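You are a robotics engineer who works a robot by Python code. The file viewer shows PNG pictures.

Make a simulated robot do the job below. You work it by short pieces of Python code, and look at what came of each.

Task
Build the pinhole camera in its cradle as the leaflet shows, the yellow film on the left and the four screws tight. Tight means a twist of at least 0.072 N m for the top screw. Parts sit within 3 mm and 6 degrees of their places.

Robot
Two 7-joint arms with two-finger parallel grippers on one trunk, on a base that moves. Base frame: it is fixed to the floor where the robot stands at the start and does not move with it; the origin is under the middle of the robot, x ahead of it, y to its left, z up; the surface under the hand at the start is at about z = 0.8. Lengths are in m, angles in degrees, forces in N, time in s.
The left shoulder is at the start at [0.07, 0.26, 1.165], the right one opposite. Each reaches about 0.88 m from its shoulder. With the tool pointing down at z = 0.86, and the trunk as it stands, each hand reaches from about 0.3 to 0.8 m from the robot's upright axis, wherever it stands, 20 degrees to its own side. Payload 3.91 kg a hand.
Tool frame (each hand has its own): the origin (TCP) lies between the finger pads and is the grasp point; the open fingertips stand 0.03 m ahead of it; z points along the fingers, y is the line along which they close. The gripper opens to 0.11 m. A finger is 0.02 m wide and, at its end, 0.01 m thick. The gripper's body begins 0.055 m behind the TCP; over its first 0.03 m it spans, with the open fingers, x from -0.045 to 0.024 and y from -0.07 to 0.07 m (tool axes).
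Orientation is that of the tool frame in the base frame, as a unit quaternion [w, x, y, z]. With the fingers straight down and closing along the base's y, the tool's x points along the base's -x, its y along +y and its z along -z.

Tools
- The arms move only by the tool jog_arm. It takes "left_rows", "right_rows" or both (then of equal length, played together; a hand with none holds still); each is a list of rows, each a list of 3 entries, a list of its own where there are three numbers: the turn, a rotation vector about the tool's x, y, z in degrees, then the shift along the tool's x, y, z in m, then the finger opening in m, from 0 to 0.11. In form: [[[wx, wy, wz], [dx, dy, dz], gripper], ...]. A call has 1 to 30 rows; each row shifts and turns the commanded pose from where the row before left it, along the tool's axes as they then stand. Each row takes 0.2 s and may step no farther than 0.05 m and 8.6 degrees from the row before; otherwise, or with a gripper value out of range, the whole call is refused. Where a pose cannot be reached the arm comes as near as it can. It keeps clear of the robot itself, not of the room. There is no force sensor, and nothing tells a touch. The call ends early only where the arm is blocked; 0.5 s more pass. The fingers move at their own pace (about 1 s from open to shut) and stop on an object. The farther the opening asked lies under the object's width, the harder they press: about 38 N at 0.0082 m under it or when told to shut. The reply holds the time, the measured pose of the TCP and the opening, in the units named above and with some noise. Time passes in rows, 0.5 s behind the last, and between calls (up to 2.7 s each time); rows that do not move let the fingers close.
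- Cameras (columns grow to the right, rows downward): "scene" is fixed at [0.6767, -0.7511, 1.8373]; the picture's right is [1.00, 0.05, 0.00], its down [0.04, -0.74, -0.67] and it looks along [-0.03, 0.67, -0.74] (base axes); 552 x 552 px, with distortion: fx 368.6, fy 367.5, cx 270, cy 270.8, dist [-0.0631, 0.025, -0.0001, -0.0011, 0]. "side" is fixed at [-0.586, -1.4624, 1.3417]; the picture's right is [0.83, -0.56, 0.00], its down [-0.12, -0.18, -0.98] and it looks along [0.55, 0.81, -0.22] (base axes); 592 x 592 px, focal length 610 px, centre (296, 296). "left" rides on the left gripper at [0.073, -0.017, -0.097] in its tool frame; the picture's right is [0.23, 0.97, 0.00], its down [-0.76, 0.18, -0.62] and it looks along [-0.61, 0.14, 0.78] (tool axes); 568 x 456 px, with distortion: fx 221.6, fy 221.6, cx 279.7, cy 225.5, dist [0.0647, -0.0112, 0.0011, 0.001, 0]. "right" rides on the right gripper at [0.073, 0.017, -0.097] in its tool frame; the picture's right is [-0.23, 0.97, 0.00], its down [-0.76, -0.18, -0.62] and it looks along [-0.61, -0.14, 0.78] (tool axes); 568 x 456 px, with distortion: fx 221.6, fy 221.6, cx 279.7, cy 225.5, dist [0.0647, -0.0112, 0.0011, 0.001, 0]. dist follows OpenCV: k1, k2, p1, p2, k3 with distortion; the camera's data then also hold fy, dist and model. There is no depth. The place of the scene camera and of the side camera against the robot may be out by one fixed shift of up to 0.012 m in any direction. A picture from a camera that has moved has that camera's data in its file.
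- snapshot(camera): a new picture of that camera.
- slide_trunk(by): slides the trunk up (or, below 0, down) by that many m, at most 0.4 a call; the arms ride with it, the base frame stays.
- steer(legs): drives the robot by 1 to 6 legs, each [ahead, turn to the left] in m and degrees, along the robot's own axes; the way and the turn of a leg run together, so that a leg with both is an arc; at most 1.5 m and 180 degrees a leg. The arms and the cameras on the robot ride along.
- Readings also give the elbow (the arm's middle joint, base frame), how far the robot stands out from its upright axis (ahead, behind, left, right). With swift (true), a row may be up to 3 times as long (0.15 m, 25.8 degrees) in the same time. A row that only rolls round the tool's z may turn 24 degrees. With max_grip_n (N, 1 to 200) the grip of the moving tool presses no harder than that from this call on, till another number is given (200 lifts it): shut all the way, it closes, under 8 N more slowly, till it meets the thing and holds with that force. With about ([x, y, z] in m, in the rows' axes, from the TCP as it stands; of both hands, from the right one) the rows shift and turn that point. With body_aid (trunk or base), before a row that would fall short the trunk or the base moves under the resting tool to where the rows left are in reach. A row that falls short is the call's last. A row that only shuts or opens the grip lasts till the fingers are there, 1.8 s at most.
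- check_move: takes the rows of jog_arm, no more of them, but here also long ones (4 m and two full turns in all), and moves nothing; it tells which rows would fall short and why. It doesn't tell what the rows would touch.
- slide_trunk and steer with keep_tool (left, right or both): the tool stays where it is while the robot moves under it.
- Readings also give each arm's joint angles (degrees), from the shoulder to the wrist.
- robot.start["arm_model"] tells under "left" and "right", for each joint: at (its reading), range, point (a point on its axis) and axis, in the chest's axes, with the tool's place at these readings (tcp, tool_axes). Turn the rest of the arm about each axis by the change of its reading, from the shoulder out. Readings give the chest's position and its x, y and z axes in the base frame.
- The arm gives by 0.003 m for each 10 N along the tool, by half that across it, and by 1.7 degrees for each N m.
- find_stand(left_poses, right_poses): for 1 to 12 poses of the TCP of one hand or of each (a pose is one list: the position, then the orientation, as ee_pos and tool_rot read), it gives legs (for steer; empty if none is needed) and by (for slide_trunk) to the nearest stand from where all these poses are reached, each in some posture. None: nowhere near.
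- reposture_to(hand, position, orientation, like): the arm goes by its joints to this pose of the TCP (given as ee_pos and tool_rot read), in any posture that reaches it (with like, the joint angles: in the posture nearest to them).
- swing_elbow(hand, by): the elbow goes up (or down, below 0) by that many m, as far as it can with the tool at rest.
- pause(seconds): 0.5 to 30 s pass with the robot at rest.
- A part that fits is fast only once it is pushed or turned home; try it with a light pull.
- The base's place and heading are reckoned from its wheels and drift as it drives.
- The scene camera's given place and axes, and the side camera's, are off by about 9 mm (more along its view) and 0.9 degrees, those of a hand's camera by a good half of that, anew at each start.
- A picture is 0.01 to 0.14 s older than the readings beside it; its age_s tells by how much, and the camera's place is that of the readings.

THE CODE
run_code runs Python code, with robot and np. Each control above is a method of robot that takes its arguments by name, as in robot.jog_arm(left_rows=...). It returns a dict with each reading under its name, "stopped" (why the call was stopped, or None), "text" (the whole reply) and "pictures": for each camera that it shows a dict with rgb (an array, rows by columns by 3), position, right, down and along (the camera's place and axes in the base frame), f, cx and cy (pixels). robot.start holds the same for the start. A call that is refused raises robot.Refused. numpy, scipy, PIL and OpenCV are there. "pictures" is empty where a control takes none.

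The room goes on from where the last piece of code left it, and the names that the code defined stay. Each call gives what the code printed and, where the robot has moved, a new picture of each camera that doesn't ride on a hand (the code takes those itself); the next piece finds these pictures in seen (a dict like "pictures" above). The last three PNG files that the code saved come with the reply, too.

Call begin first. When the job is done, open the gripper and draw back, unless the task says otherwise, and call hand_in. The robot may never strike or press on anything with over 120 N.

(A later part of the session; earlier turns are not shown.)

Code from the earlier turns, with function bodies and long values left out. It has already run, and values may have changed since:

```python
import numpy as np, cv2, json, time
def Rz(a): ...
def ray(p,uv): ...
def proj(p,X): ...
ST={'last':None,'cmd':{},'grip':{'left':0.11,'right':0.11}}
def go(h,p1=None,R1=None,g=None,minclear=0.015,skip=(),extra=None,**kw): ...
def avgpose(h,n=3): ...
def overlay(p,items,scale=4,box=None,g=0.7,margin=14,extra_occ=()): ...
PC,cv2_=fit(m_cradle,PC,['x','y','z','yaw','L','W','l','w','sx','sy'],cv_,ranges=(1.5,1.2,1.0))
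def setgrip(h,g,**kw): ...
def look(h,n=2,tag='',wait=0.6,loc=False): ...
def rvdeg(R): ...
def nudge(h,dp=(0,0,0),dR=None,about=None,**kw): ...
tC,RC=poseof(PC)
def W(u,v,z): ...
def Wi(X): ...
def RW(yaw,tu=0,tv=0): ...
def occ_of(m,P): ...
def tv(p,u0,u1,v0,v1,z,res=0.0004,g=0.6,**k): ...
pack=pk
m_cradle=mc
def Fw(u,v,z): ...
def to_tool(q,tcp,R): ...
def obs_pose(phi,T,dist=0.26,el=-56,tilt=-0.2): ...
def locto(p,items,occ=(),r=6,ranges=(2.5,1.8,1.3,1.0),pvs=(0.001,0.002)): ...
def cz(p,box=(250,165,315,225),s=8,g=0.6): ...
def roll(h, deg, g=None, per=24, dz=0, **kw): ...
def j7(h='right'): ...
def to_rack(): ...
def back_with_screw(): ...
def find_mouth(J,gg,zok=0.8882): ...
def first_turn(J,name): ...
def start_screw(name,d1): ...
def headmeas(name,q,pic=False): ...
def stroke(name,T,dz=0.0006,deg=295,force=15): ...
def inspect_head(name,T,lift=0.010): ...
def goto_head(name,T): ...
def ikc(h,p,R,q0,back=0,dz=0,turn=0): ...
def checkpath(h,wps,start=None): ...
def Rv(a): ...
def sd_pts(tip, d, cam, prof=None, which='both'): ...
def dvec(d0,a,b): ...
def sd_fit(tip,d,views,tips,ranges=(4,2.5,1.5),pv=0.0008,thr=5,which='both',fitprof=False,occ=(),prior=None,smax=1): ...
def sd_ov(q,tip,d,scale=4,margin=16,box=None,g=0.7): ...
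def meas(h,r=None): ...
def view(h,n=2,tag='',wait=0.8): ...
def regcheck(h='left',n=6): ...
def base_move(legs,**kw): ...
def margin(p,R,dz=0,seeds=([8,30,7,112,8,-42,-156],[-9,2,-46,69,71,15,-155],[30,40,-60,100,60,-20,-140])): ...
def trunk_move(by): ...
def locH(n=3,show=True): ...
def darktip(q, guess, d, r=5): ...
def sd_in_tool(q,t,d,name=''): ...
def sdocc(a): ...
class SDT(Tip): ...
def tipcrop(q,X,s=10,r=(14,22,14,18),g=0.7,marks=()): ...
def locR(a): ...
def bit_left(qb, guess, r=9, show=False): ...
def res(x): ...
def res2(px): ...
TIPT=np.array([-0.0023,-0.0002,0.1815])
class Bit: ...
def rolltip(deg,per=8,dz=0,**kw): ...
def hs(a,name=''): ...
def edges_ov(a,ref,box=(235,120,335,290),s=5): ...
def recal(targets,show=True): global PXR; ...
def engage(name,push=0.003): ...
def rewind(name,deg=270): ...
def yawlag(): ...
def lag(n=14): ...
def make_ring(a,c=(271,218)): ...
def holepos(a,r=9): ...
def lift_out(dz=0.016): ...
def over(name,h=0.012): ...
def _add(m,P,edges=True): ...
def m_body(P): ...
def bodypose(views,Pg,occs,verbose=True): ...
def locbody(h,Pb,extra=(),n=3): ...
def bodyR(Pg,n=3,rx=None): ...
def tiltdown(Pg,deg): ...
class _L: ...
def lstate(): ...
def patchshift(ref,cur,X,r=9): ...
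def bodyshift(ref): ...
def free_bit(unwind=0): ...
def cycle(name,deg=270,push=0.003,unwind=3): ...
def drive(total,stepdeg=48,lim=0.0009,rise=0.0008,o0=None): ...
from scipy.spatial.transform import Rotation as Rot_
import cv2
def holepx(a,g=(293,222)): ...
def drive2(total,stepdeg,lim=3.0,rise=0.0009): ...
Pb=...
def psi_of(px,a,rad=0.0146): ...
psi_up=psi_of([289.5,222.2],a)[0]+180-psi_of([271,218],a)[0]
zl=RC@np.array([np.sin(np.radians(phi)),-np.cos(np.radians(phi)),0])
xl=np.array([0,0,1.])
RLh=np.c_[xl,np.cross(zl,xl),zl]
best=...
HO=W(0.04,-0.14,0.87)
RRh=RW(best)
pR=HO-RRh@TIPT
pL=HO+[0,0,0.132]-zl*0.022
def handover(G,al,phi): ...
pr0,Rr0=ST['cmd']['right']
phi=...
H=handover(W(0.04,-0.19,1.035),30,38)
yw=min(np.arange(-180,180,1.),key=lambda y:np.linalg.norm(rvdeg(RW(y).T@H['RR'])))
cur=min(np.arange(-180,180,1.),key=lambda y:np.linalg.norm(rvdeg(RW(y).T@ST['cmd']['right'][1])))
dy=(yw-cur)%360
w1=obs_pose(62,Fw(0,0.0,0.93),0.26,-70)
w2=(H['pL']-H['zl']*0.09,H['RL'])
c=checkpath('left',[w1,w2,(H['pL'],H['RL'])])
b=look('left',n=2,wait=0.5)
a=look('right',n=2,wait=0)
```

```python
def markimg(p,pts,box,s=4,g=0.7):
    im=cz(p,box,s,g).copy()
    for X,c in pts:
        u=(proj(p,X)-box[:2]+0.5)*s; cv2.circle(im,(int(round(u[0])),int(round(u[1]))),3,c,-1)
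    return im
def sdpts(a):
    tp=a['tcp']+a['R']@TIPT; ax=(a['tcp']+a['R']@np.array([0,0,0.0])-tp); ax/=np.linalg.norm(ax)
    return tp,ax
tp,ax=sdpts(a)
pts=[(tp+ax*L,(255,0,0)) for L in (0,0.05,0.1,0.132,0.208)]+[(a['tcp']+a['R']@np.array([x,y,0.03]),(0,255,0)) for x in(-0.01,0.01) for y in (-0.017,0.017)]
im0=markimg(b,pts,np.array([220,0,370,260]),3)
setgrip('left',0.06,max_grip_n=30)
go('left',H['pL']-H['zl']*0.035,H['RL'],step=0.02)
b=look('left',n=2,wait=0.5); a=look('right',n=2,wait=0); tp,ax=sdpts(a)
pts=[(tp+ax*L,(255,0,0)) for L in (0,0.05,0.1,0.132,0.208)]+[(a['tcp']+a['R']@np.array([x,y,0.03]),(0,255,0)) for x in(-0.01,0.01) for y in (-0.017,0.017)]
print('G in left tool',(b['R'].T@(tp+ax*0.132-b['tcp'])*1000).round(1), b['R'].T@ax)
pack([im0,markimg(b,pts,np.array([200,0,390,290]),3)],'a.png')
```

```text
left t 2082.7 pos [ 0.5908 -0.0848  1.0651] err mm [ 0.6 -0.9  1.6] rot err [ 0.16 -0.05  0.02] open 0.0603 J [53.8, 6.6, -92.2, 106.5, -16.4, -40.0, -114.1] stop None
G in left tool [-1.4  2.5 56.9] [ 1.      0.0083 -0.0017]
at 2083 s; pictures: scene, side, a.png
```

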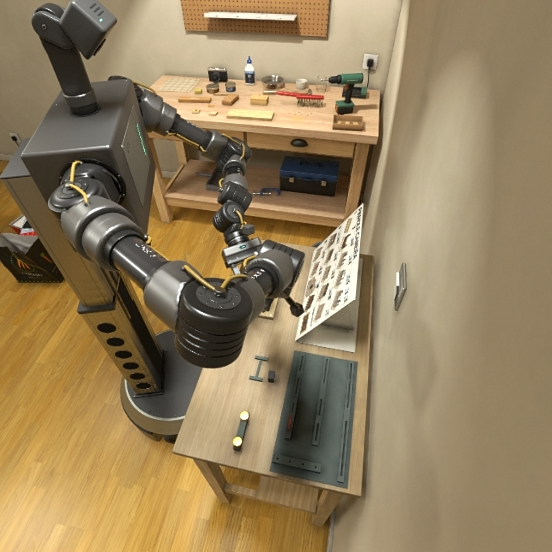

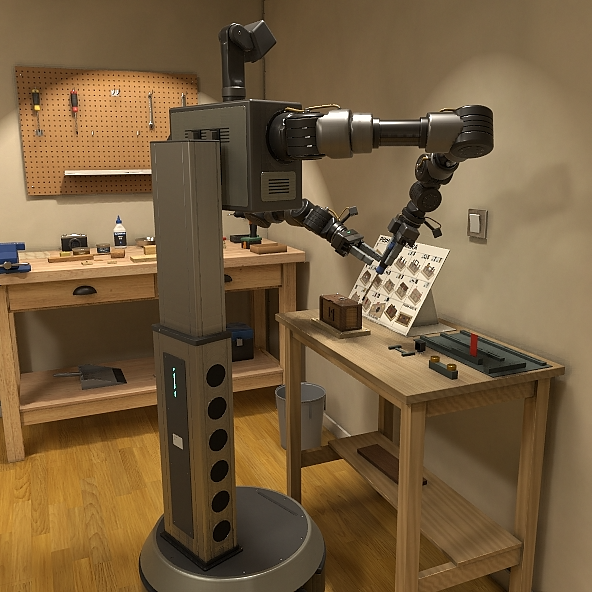

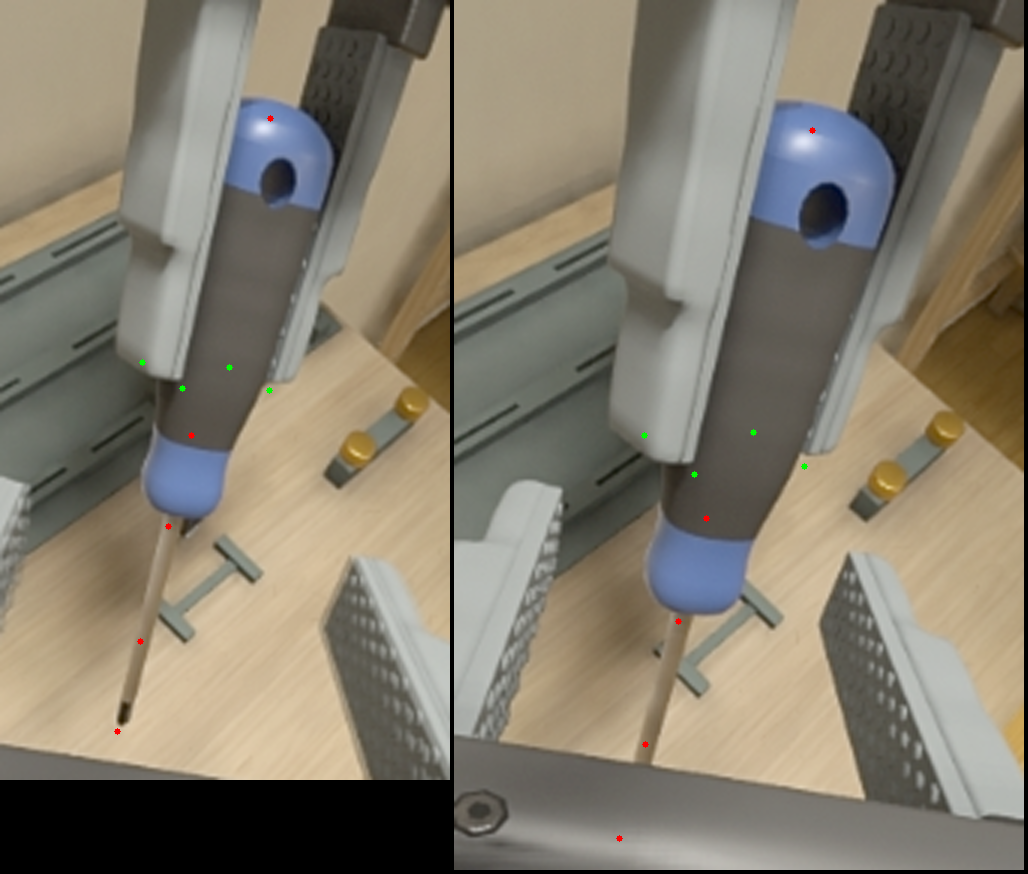

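```python
RLc=ST['cmd']['left'][1]
nudge('left',RLc@np.array([0.0008,0.003,0.0]),step=0.003)
nudge('left',RLc@np.array([0,0,0.0355]),step=0.012)
b=look('left',n=2,wait=0.5); a=look('right',n=2,wait=0); tp,ax=sdpts(a)
print('G in left tool',(b['R'].T@(tp+ax*0.132-b['tcp'])*1000).round(1))
pts=[(tp+ax*L,(255,0,0)) for L in (0.1,0.132,0.208)]+[(a['tcp']+a['R']@np.array([x,y,0.03]),(0,255,0)) for x in(-0.01,0.01) for y in (-0.017,0.017)]
pack([markimg(b,pts,np.array([190,0,390,290]),3),cz(a,(200,90,370,290),4)],'a.png')
```

```text
G in left tool [-2.1 -0.5 23.2]
at 2085 s; pictures: scene, side, a.png
```

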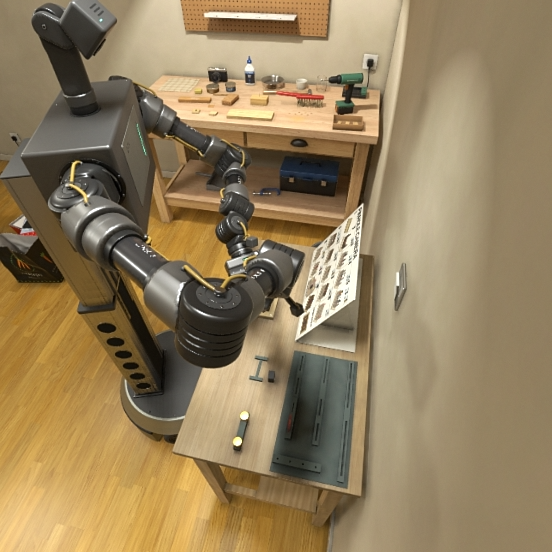

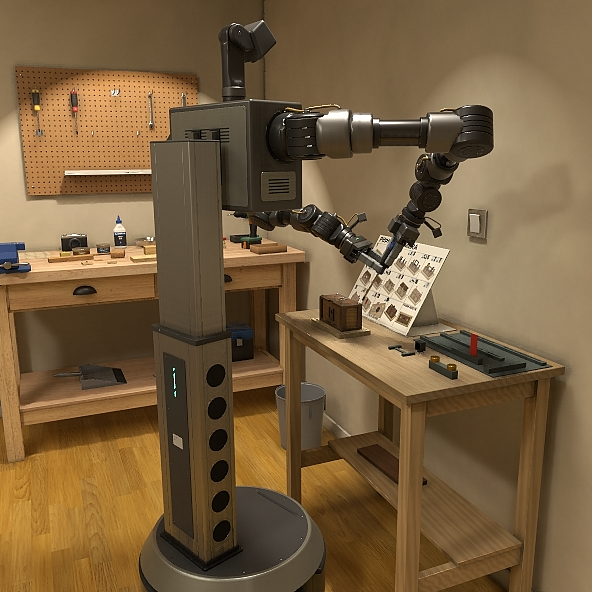

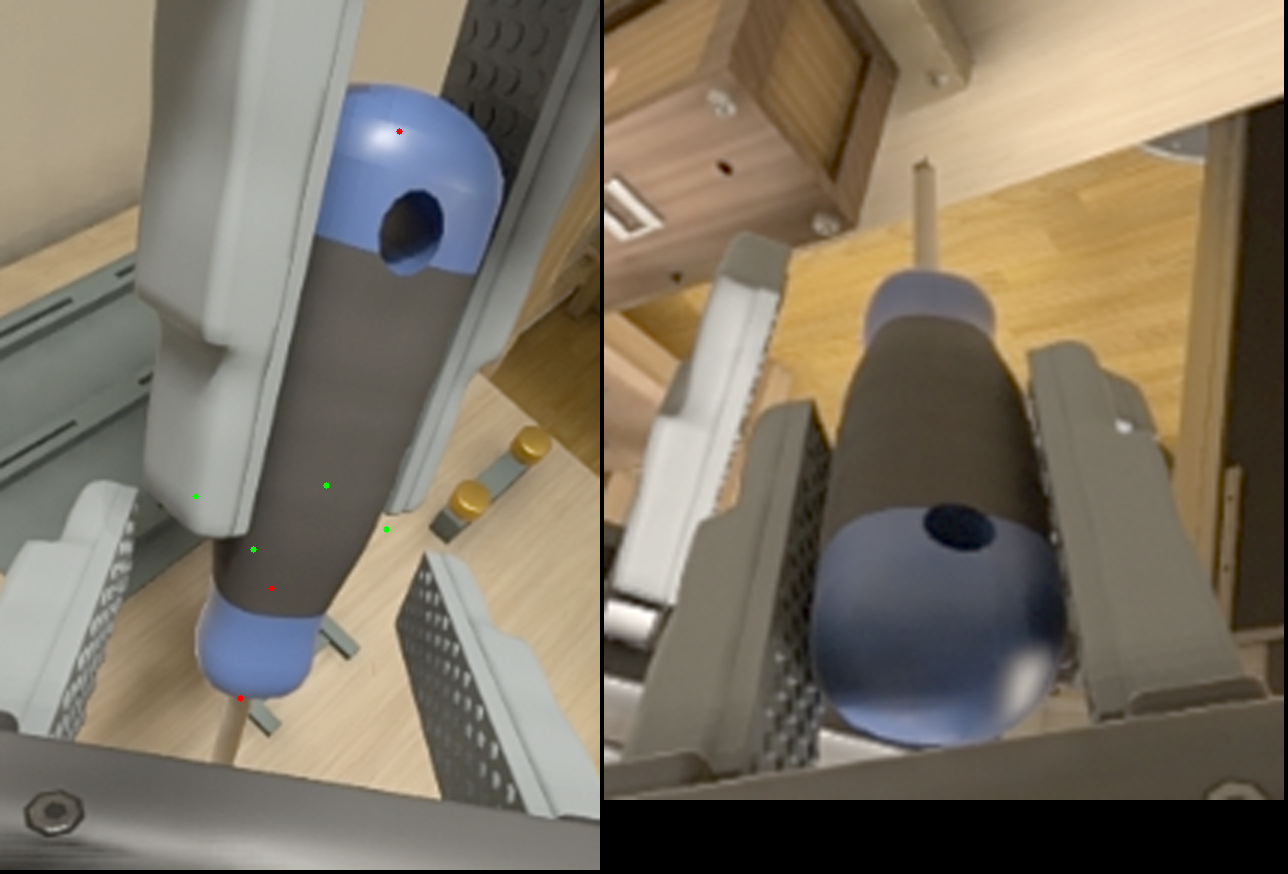

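```python
pts=[(b['tcp']+b['R']@np.array([x,y,z]),(0,255,0) if z==0.03 else (255,0,0)) for x in(-0.01,0.01) for y in (-0.03,0.03,-0.04,0.04) for z in (0.03,0.01)]
pack([markimg(a,pts,np.array([190,120,360,230]),8)],'a.png')
for X,c in pts: print((b['R'].T@(X-b['tcp'])*1000).round(0),proj(a,X).round(1))
```

```text
[-10. -30.  30.] [246.1 156.3]
[-10. -30.  10.] [238.6 179.8]
[-10.  30.  30.] [319.8 184.5]
[-10.  30.  10.] [308.2 204.4]
[-10. -40.  30.] [232.3 150.9]
[-10. -40.  10.] [225.7 175.3]
[-10.  40.  30.] [331.  188.7]
[-10.  40.  10.] [318.7 208.1]
[ 10. -30.  30.] [242.7 168.4]
[ 10. -30.  10.] [234.7 193.3]
[10. 30. 30.] [323.9 198.2]
[10. 30. 10.] [310.9 218.9]
[ 10. -40.  30.] [227.4 162.7]
[ 10. -40.  10.] [220.4 188.5]
[10. 40. 30.] [336.1 202.6]
[10. 40. 10.] [322.4 222.7]
at 2085 s; pictures: a.png
```

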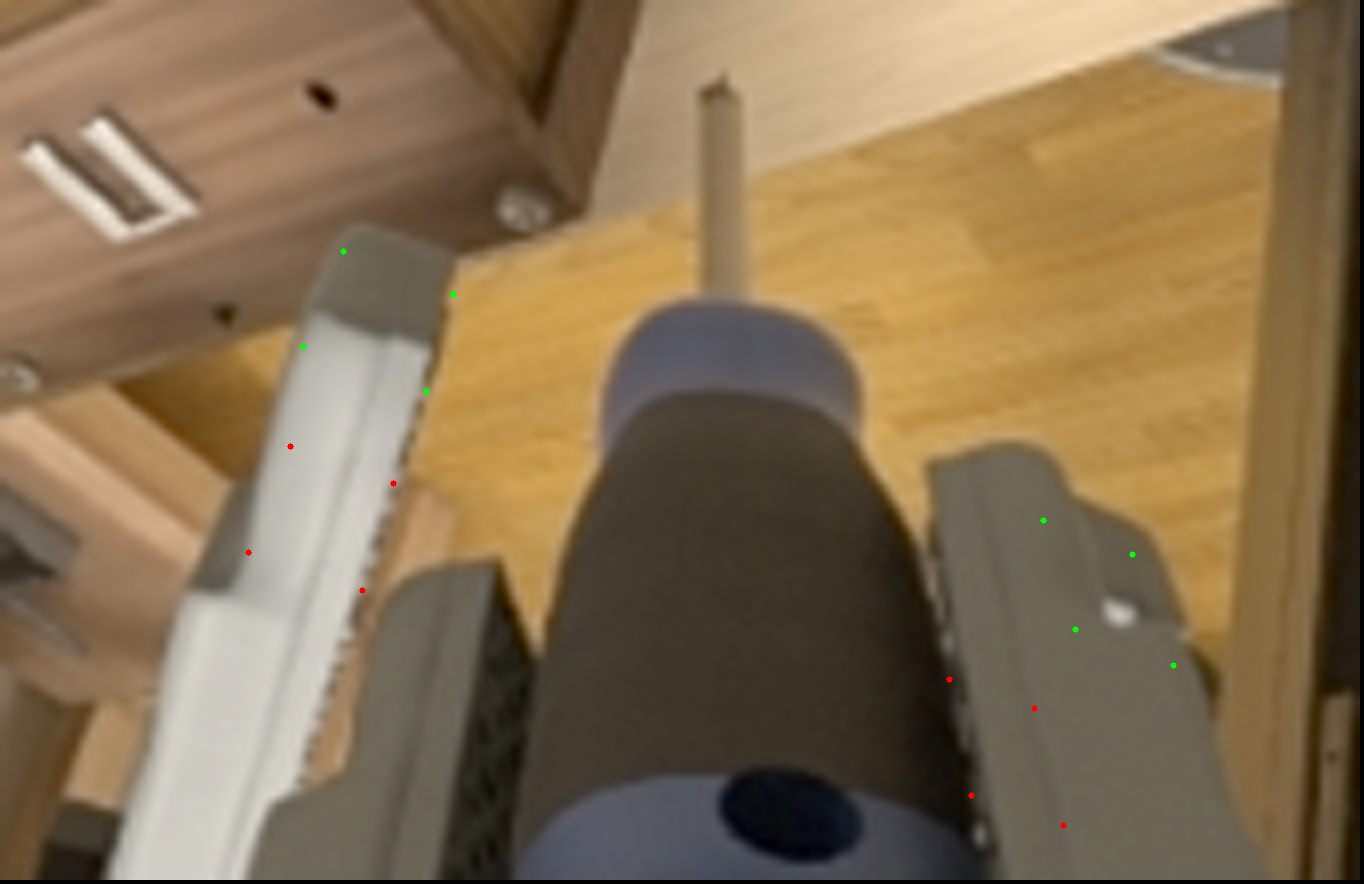

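```python
o=setgrip('left',0.0,max_grip_n=12); print(o)
o=setgrip('left',0.0,max_grip_n=35); print(o)
b=look('left',n=2,wait=0.5); a=look('right',n=2,wait=0)
print(ST['last']['left_opening'],ST['last']['right_opening'])
pack([cz(b,(190,0,390,290),3),cz(a,(200,90,370,290),4)],'a.png')
```

```text
0.0295
0.0289
0.0289 0.0337
at 2089 s; pictures: scene, side, a.png
```

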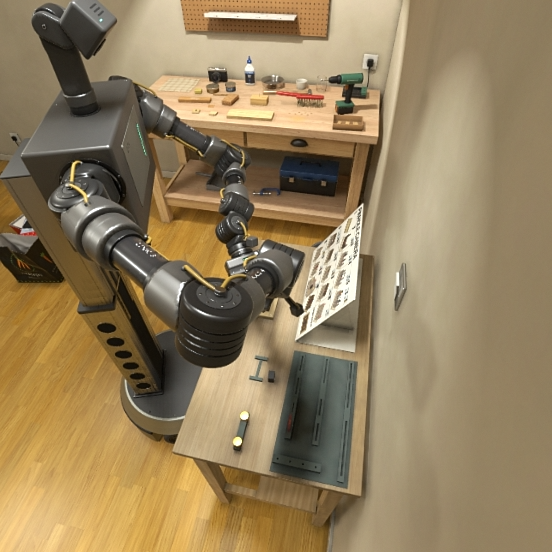

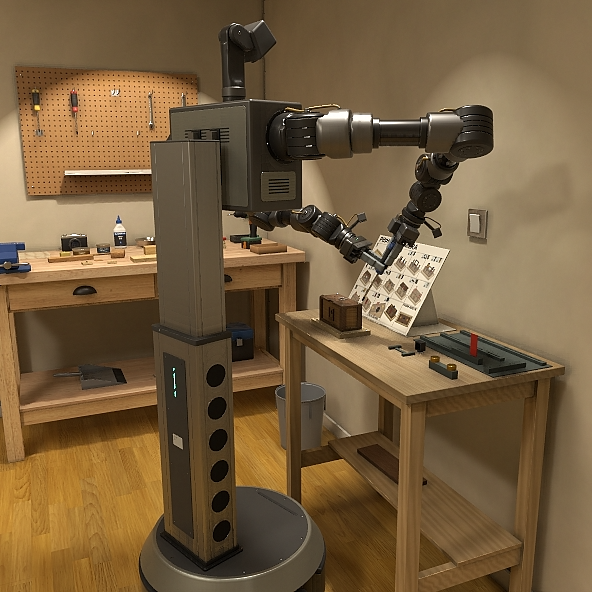

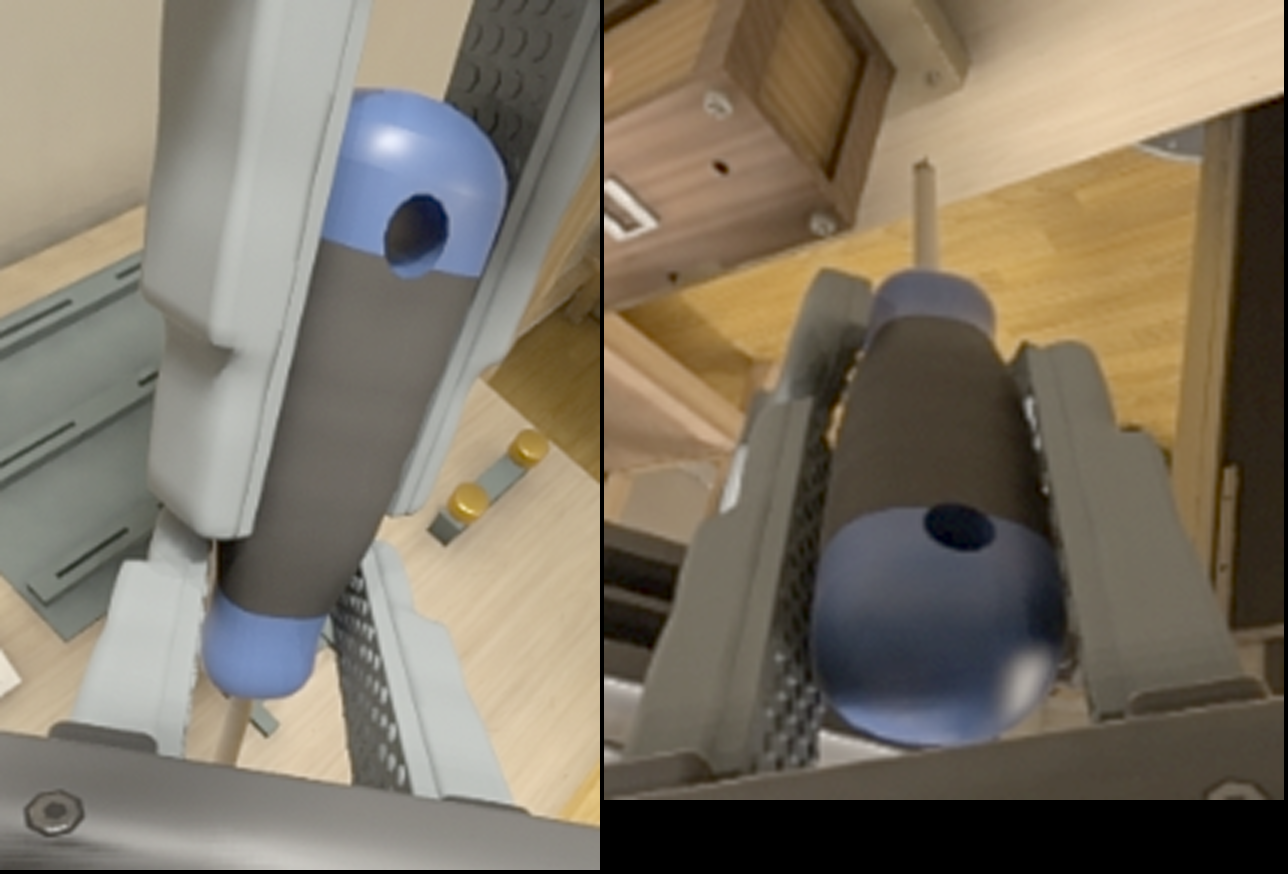

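```python
b0=b
setgrip('right',0.039); robot.pause(seconds=1.0)
b=look('left',n=2,wait=0); s=patchshift(b0,b,tp+ax*0.19); print('shift',s, ST['last']['left_opening'])
ims=[cz(b,(190,0,390,290),3)]
if np.abs(s).max()<5:
    setgrip('right',0.055)
    nudge('right',H['s']*0.085,step=0.02)
    b=look('left',n=2,wait=0.5); ims.append(cz(b,(190,0,390,290),3)); print(ST['last']['left_opening'],ST['last']['right_joint angles'])
pack(ims,'a.png')
```

```text
shift [-0.25  0.  ] 0.0289
0.0289 [105.0, 60.7, -114.4, 116.9, -57.1, 24.9, 5.9]
at 2094 s; pictures: scene, side, a.png
```

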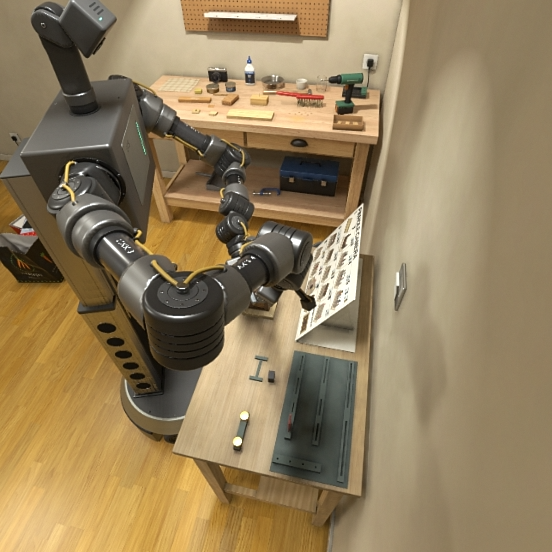

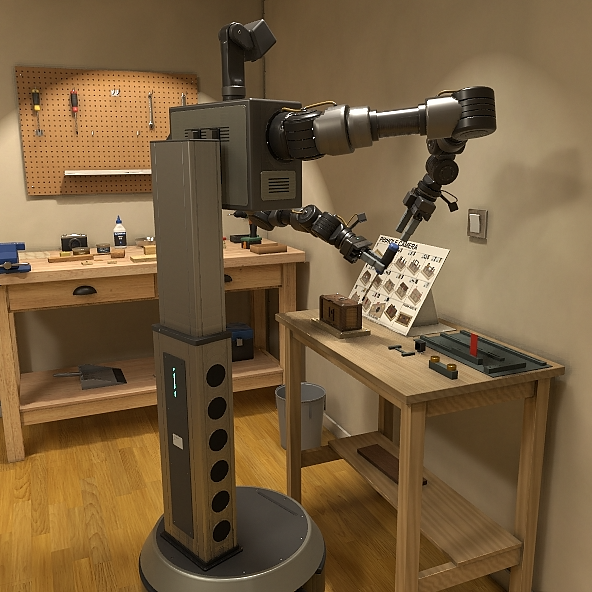

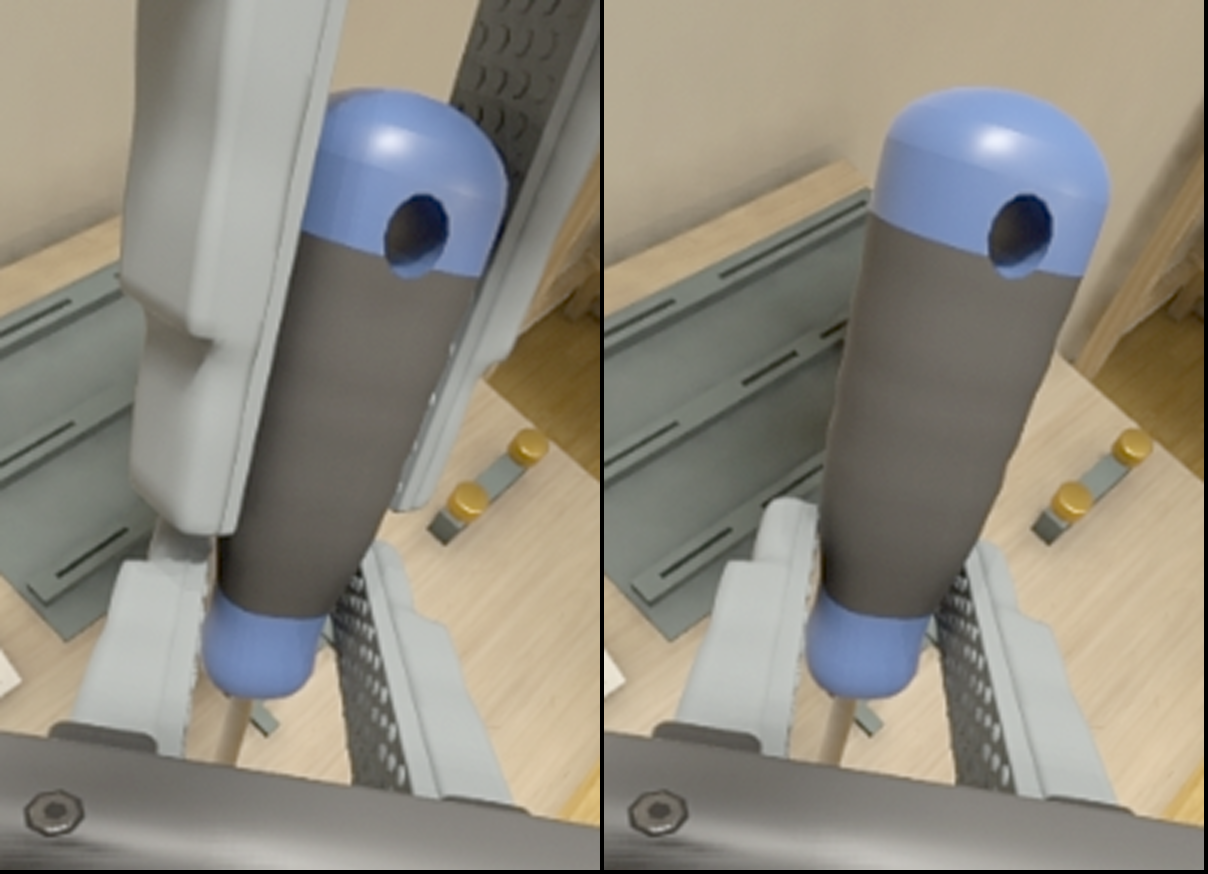

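```python
wr=[(W(0.10,-0.38,1.15),RW(164)@Rot_.from_rotvec(rvdeg(RW(164).T@ST['cmd']['right'][1])*0.5,degrees=True).as_matrix()),(W(0.08,-0.54,1.08),RW(180))]
c=checkpath('right',wr); print(c); assert 'every row' in c
for w in wr: go('right',*w,g=0.06)
SDL=np.array([-0.1315,0,0.0205])
xs=RC@np.array([-0.998,0.009,0.057]); xs/=np.linalg.norm(xs); zs_=np.array([0,0,-1.]); zs_-=xs*(xs@zs_); zs_/=np.linalg.norm(zs_); RPUT=np.c_[xs,np.cross(zs_,xs),zs_]
pPUT=W(0.1015,-0.2333,0.8027)-RPUT@SDL; print(Wi(pPUT))
wl=[(W(0.01,-0.19,1.05),RW(128)),(W(-0.01,-0.21,1.03),RW(64)),(pPUT+[0,0,0.18],RPUT),(pPUT+[0,0,0.04],RPUT),(pPUT,RPUT)]
print(checkpath('left',wl))
```

```text
every row is in reach
right t 2095.9 pos [ 0.6378 -0.3233  1.1518] err mm [-0.8  1.9  1.8] rot err [-0.12  0.32  0.11] open 0.0597 J [115.3, 72.0, -120.3, 116.1, -74.9, 17.8, -9.8] stop None
right t 2097.3 pos [ 0.5911 -0.4787  1.084 ] err mm [0.5 0.4 4. ] rot err [-0.2   0.36 -0.01] open 0.0597 J [111.8, 90.6, -122.1, 112.3, -80.9, -4.1, -47.9] stop None
[-0.0286 -0.2321  0.8307]
left hand would fall short: row 3, 4, 5, 6, 7, 8, 9, 10, 11 (row 3: joint 2 at its end (1 is at the shoulder); short by 0.006 m and 16.0 degrees; no clear posture reaches the last pose from here; with body_aid the robot looks for a place from which the rows are in reach)
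at 2097 s; pictures: scene, side
```

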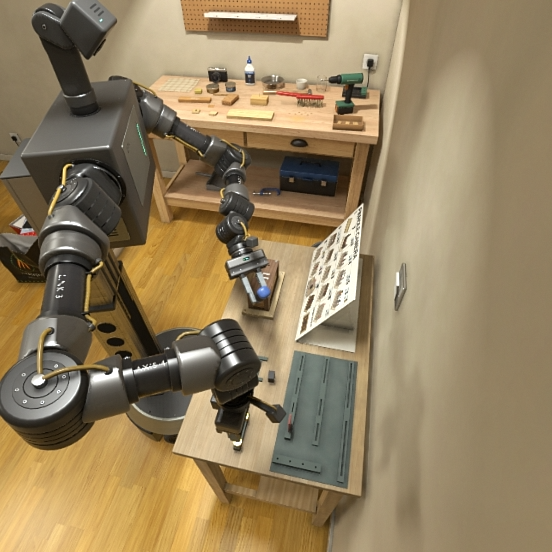

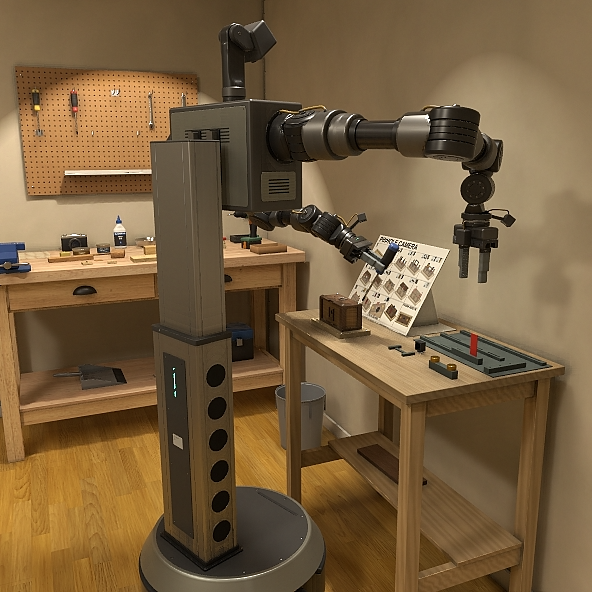

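```python
def quat(R):
    x,y,z,w=Rot_.from_matrix(R).as_quat(); return [float(w),float(x),float(y),float(z)]
poses=[[float(v) for v in p]+quat(R) for p,R in wl[2:]]
r=robot.find_stand(left_poses=poses); print(r['text'])
print(robot.start['arm_model']['left'])
```

```text
legs: [[0.0, -90.0], [0.225, 0.0], [0.0, 90.0]]
by: 0.0
{'at': [113.61, 10.42, -85.98, 123.09, -83.65, 23.89, -155.17], 'range': [[-66.0, 170.0], [-23.0, 147.0], [-147.0, 147.0], [2.0, 144.0], [-84.0, 84.0], [-115.0, 115.0], [-172.0, 172.0]], 'point': [[0.0698, 0.188, 0.0001], [0.0698, 0.2603, 0.0], [0.1721, 0.2809, 0.0448], [0.415, 0.2984, 0.1534], [0.3533, 0.0728, 0.1426], [0.3818, 0.0596, 0.0717], [0.3817, 0.0595, 0.0167]], 'axis': [[0.0, -1.0, 0.0001], [-0.4007, 0.0001, 0.9162], [-0.9011, -0.181, -0.3941], [0.4113, -0.0691, -0.9089], [-0.8299, 0.3839, -0.4048], [0.4201, 0.9075, -0.0006], [0.0004, 0.0005, 1.0]], 'slides': [False, False, False, False, False, False, False], 'tcp': [0.3817, 0.0595, -0.1183], 'tool_axes': [[-1.0, 0.0001, 0.0004], [0.0001, 1.0, -0.0005], [-0.0004, -0.0005, -1.0]]}
at 2097 s; pictures: scene, side
```

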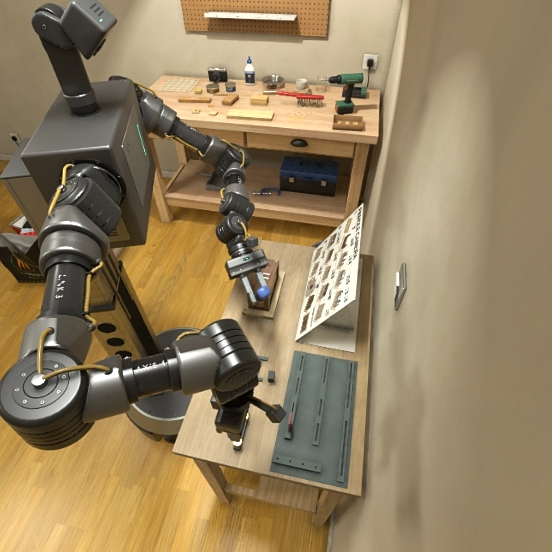

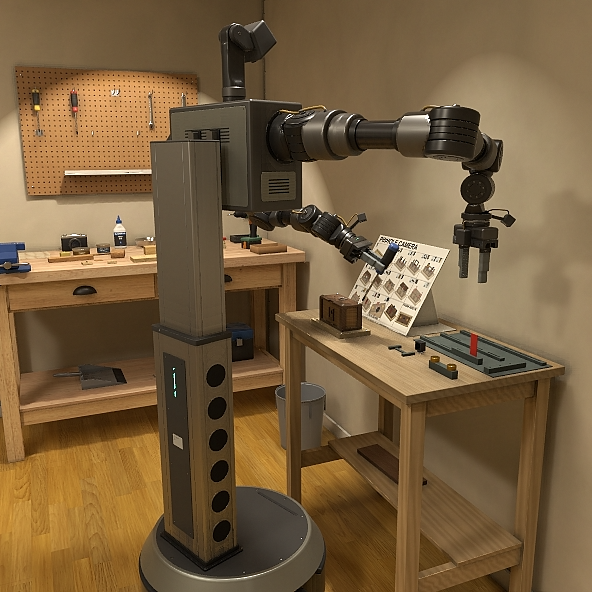

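```python
nudge('left',(0,0,0.02),step=0.01)
base_move([[0.0,-30.0]])
print(Wi(ST['cmd']['left'][0]),RC.T@ST['cmd']['left'][1])
wl=[(W(-0.03,-0.3,1.05),RW(98)),(W(-0.03,-0.26,1.03),RW(49)),(pPUT+[0,0,0.18],RPUT),(pPUT+[0,0,0.04],RPUT),(pPUT,RPUT)]
print(checkpath('left',wl))
```

```text
None [0.1747, 0.0301, -19.4]
[-0.0667 -0.3894  1.0667] [[ 0.0736 -0.9892  0.1265]
 [-0.497  -0.1464 -0.8553]
 [ 0.8646  0.0001 -0.5024]]
every row is in reach
at 2106 s; pictures: scene, side
```

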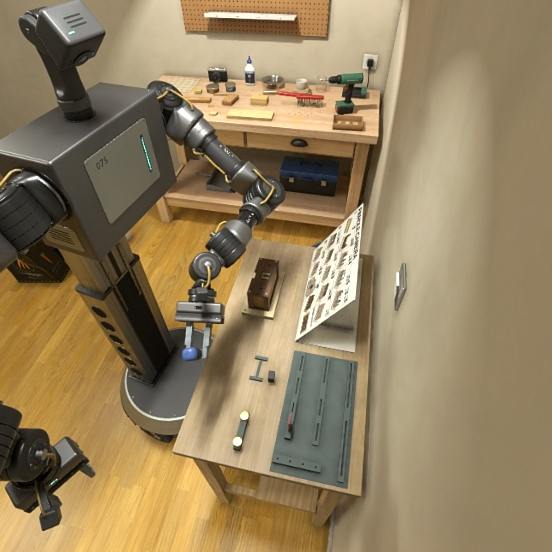

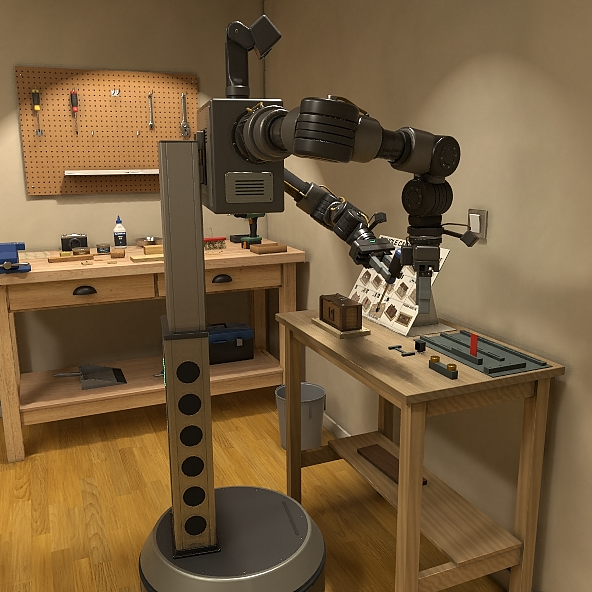

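```python
for w in wl[:3]: go('left',*w,step=0.025,ang=5)
go('left',pPUT+[0,0,0.06],RPUT,step=0.02)
b=look('left',n=3,wait=0.6)
print(ST['last']['left_opening'])
pack([b['rgb'],cz(b,(190,0,390,290),3)],'a.png')
```

```text
left t 2109.0 pos [ 0.5239 -0.2244  1.0509] err mm [-0.9 -0.9  0.9] rot err [-0.16  0.17  0.09] open 0.0289 J [89.7, -20.5, -107.9, 78.9, -72.2, 3.1, -62.8] stop None
left t 2111.4 pos [ 0.5314 -0.1827  1.0309] err mm [-0.5  1.4  0.9] rot err [-0.11  0.32 -0.27] open 0.0289 J [92.7, -16.3, -116.0, 89.3, -62.9, 2.9, -106.3] stop None
left t 2113.9 pos [ 0.5382 -0.1578  1.0113] err mm [-0.  -0.9  0.6] rot err [0.17 0.17 0.03] open 0.0289 J [95.2, -15.2, -124.7, 92.3, -52.4, 6.8, -154.2] stop None
left t 2115.5 pos [ 0.5368 -0.1572  0.8895] err mm [-1.4 -0.3 -1.2] rot err [0.17 0.17 0.15] open 0.0289 J [78.4, -17.6, -132.0, 75.3, -49.4, 1.5, -164.8] stop None
0.0289
at 2116 s; pictures: scene, side, a.png
```

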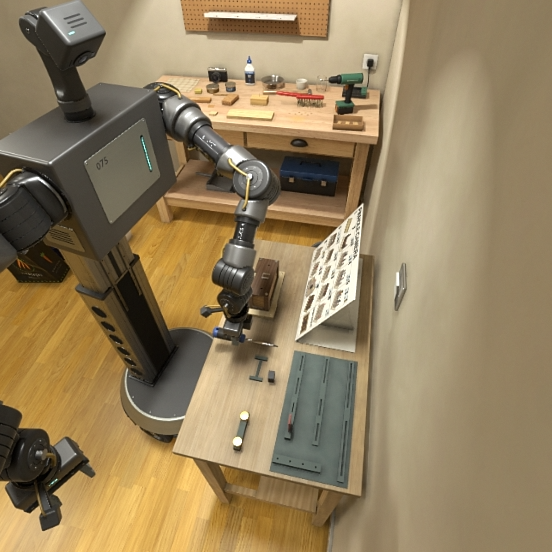

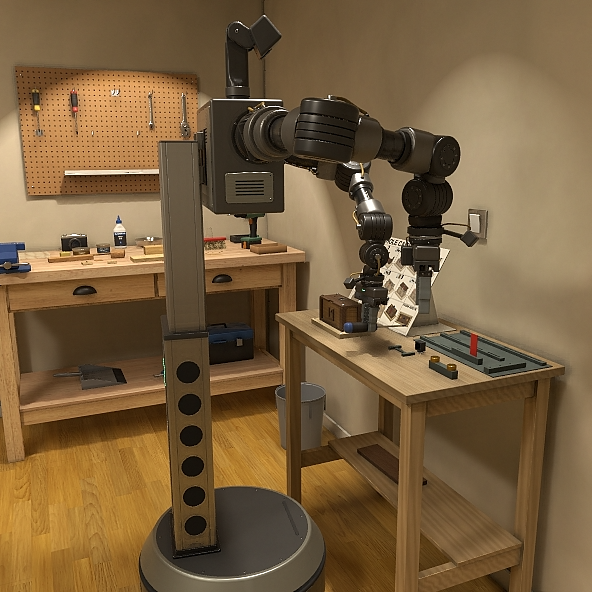

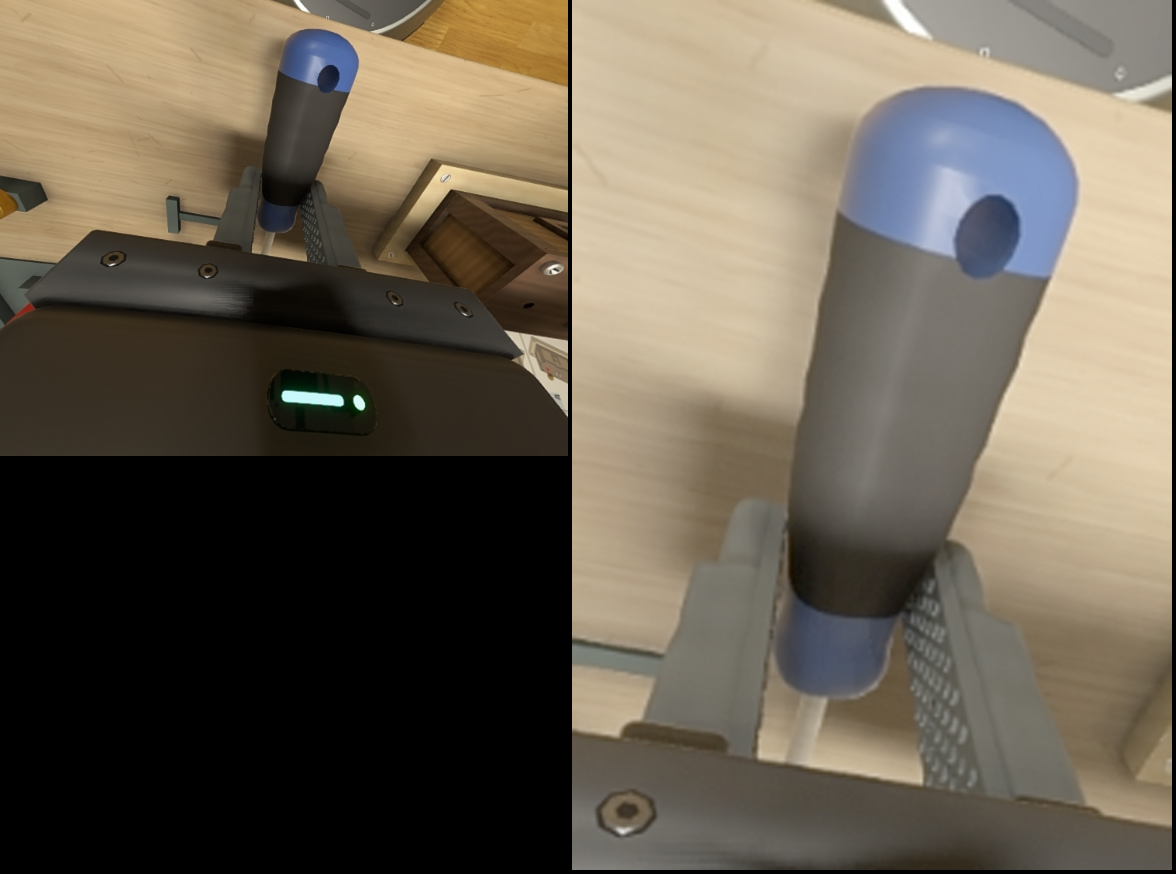

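```python
oc=[occ_of(m_body,Pb)]
qL=locto(b,[(m_cradle,PC),(m_body,Pb)],oc,r=12,ranges=(4,2.5,1.8,1.3,1.0),pvs=(0.004,0.005))
print('score',qL['score'],'tcp vis',Wi(qL['tcp']).round(4),'cmd',Wi(ST['cmd']['left'][0]).round(4),'rot',rvdeg(qL['R']@b['R'].T).round(2))
tipv=qL['tcp']+qL['R']@SDL; print('tip',Wi(tipv).round(4))
s0=robot.start['pictures']['scene']
pack([overlay(qL,[(m_cradle,PC),(m_body,Pb)],3,box=(360,140,568,340)),tv(qL,-0.13,0.12,-0.36,-0.08,0.803,res=0.0005),cz(s0,(200,300,320,400),5),cz(seen['scene'],(200,300,320,400),5)],'a.png')
```

```text
score 0.8690630670824365 tcp vis [-0.028  -0.2364  0.8875] cmd [-0.0286 -0.2321  0.8907] rot [-0.38 -0.27 -0.09]
tip [ 0.1022 -0.2377  0.86  ]
at 2116 s; pictures: a.png
```

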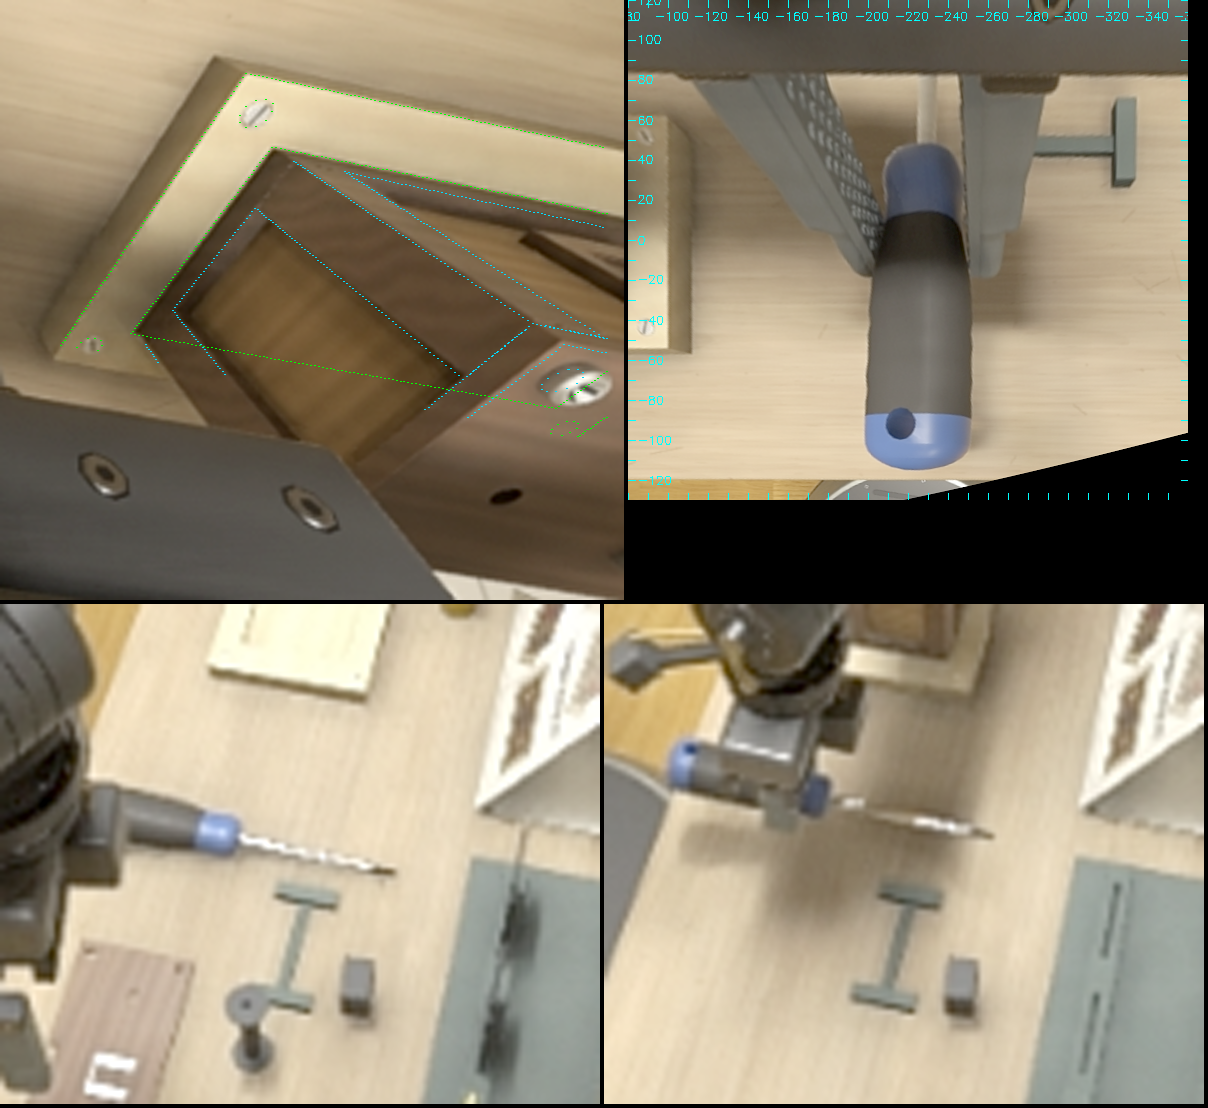

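```python
offL=qL['tcp']-ST['cmd']['left'][0]
go('left',pPUT-offL+[0,0,0.02],RPUT,step=0.012,minclear=-1,quiet=True)
go('left',pPUT-offL+[0,0,0.004],RPUT,step=0.004,minclear=-1,quiet=True)
b0=look('left',n=2,wait=0.5)
def hshift(b0,b):
    i0=cv2.cvtColor(b0['rgb'],cv2.COLOR_RGB2BGR).astype(np.float32)[...,0]; i1=cv2.cvtColor(b['rgb'],cv2.COLOR_RGB2BGR).astype(np.float32)[...,0]
    t=i0[62:95,312:345]; r=cv2.matchTemplate(i1[56:101,306:351],t,cv2.TM_CCOEFF_NORMED); r=cv2.resize(r,None,fx=8,fy=8,interpolation=cv2.INTER_CUBIC); j=np.unravel_index(r.argmax(),r.shape)
    return ((np.array(j[::-1])+0.5)/8-0.5-6).round(2)
for k in range(5):
    nudge('left',(0,0,-0.001),step=0.001); b=look('left',n=2,wait=0.5)
    q_=locto(b,[(m_cradle,PC),(m_body,Pb)],oc,r=10,ranges=(3,1.8,1.3,1.0),pvs=(0.004,0.005))
    pz,_=avgpose('left',3)
    print('cmd z %.1f read %.1f vis'%(ST['cmd']['left'][0][2]*1000,pz[2]*1000),(Wi(q_['tcp'])*1000).round(1),'score %.2f'%q_['score'],'handle shift',hshift(b0,b))
    if np.abs(hshift(b0,b)).max()>0.8: break
pack([b['rgb'],cz(b,(190,0,390,290),3)],'a.png')
```

```text
cmd z 836.8 read 837.3 vis [ -27.7 -229.5  832.1] score 0.90 handle shift [-0.06  0.06]
cmd z 835.8 read 836.7 vis [ -27.4 -229.8  831.2] score 0.89 handle shift [-0.06  0.06]
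cmd z 834.8 read 834.6 vis [ -27.5 -229.1  829.8] score 0.90 handle shift [-0.06  0.19]
cmd z 833.8 read 834.0 vis [ -27.5 -229.5  829.5] score 0.89 handle shift [-0.06  0.06]
cmd z 832.8 read 833.9 vis [ -27.5 -229.4  829.1] score 0.89 handle shift [-0.06 -0.19]
at 2131 s; pictures: scene, side, a.png
```

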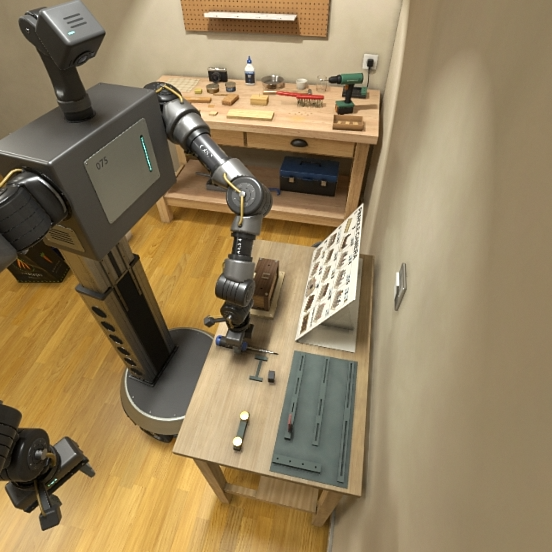

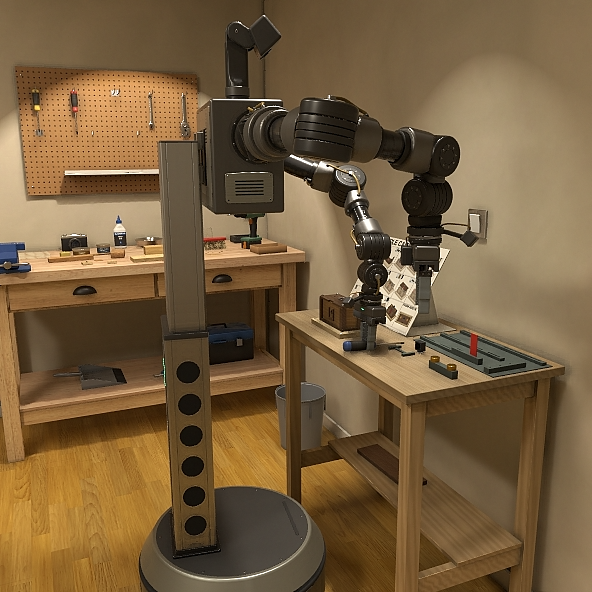

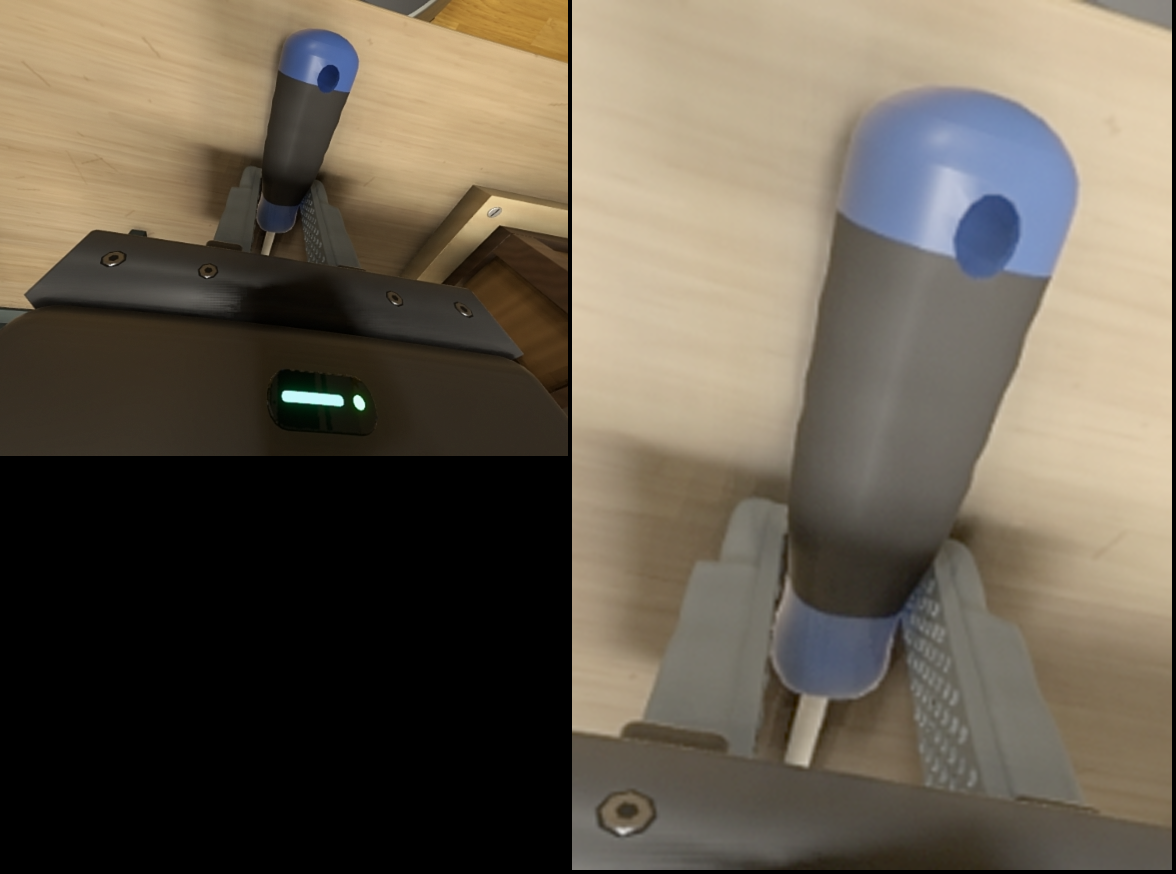

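```python
nudge('left',(0,0,0.0005),step=0.001)
setgrip('left',0.0325,max_grip_n=6); robot.pause(seconds=0.8)
b1=look('left',n=2,wait=0)
setgrip('left',0.044,max_grip_n=10); robot.pause(seconds=0.8)
b2=look('left',n=2,wait=0)
nudge('left',(0,0,0.03),step=0.008); nudge('left',(0,0,0.09),step=0.03)
b3=look('left',n=2,wait=0.6)
sc=robot.snapshot(camera='scene')['pictures']['scene']
pack([cz(b1,(190,0,390,290),2),cz(b2,(190,0,390,290),2),b3['rgb'],cz(s0,(200,300,320,400),5),cz(sc,(200,300,320,400),5)],'a.png')
```

```text
at 2138 s; pictures: scene, side, a.png
```

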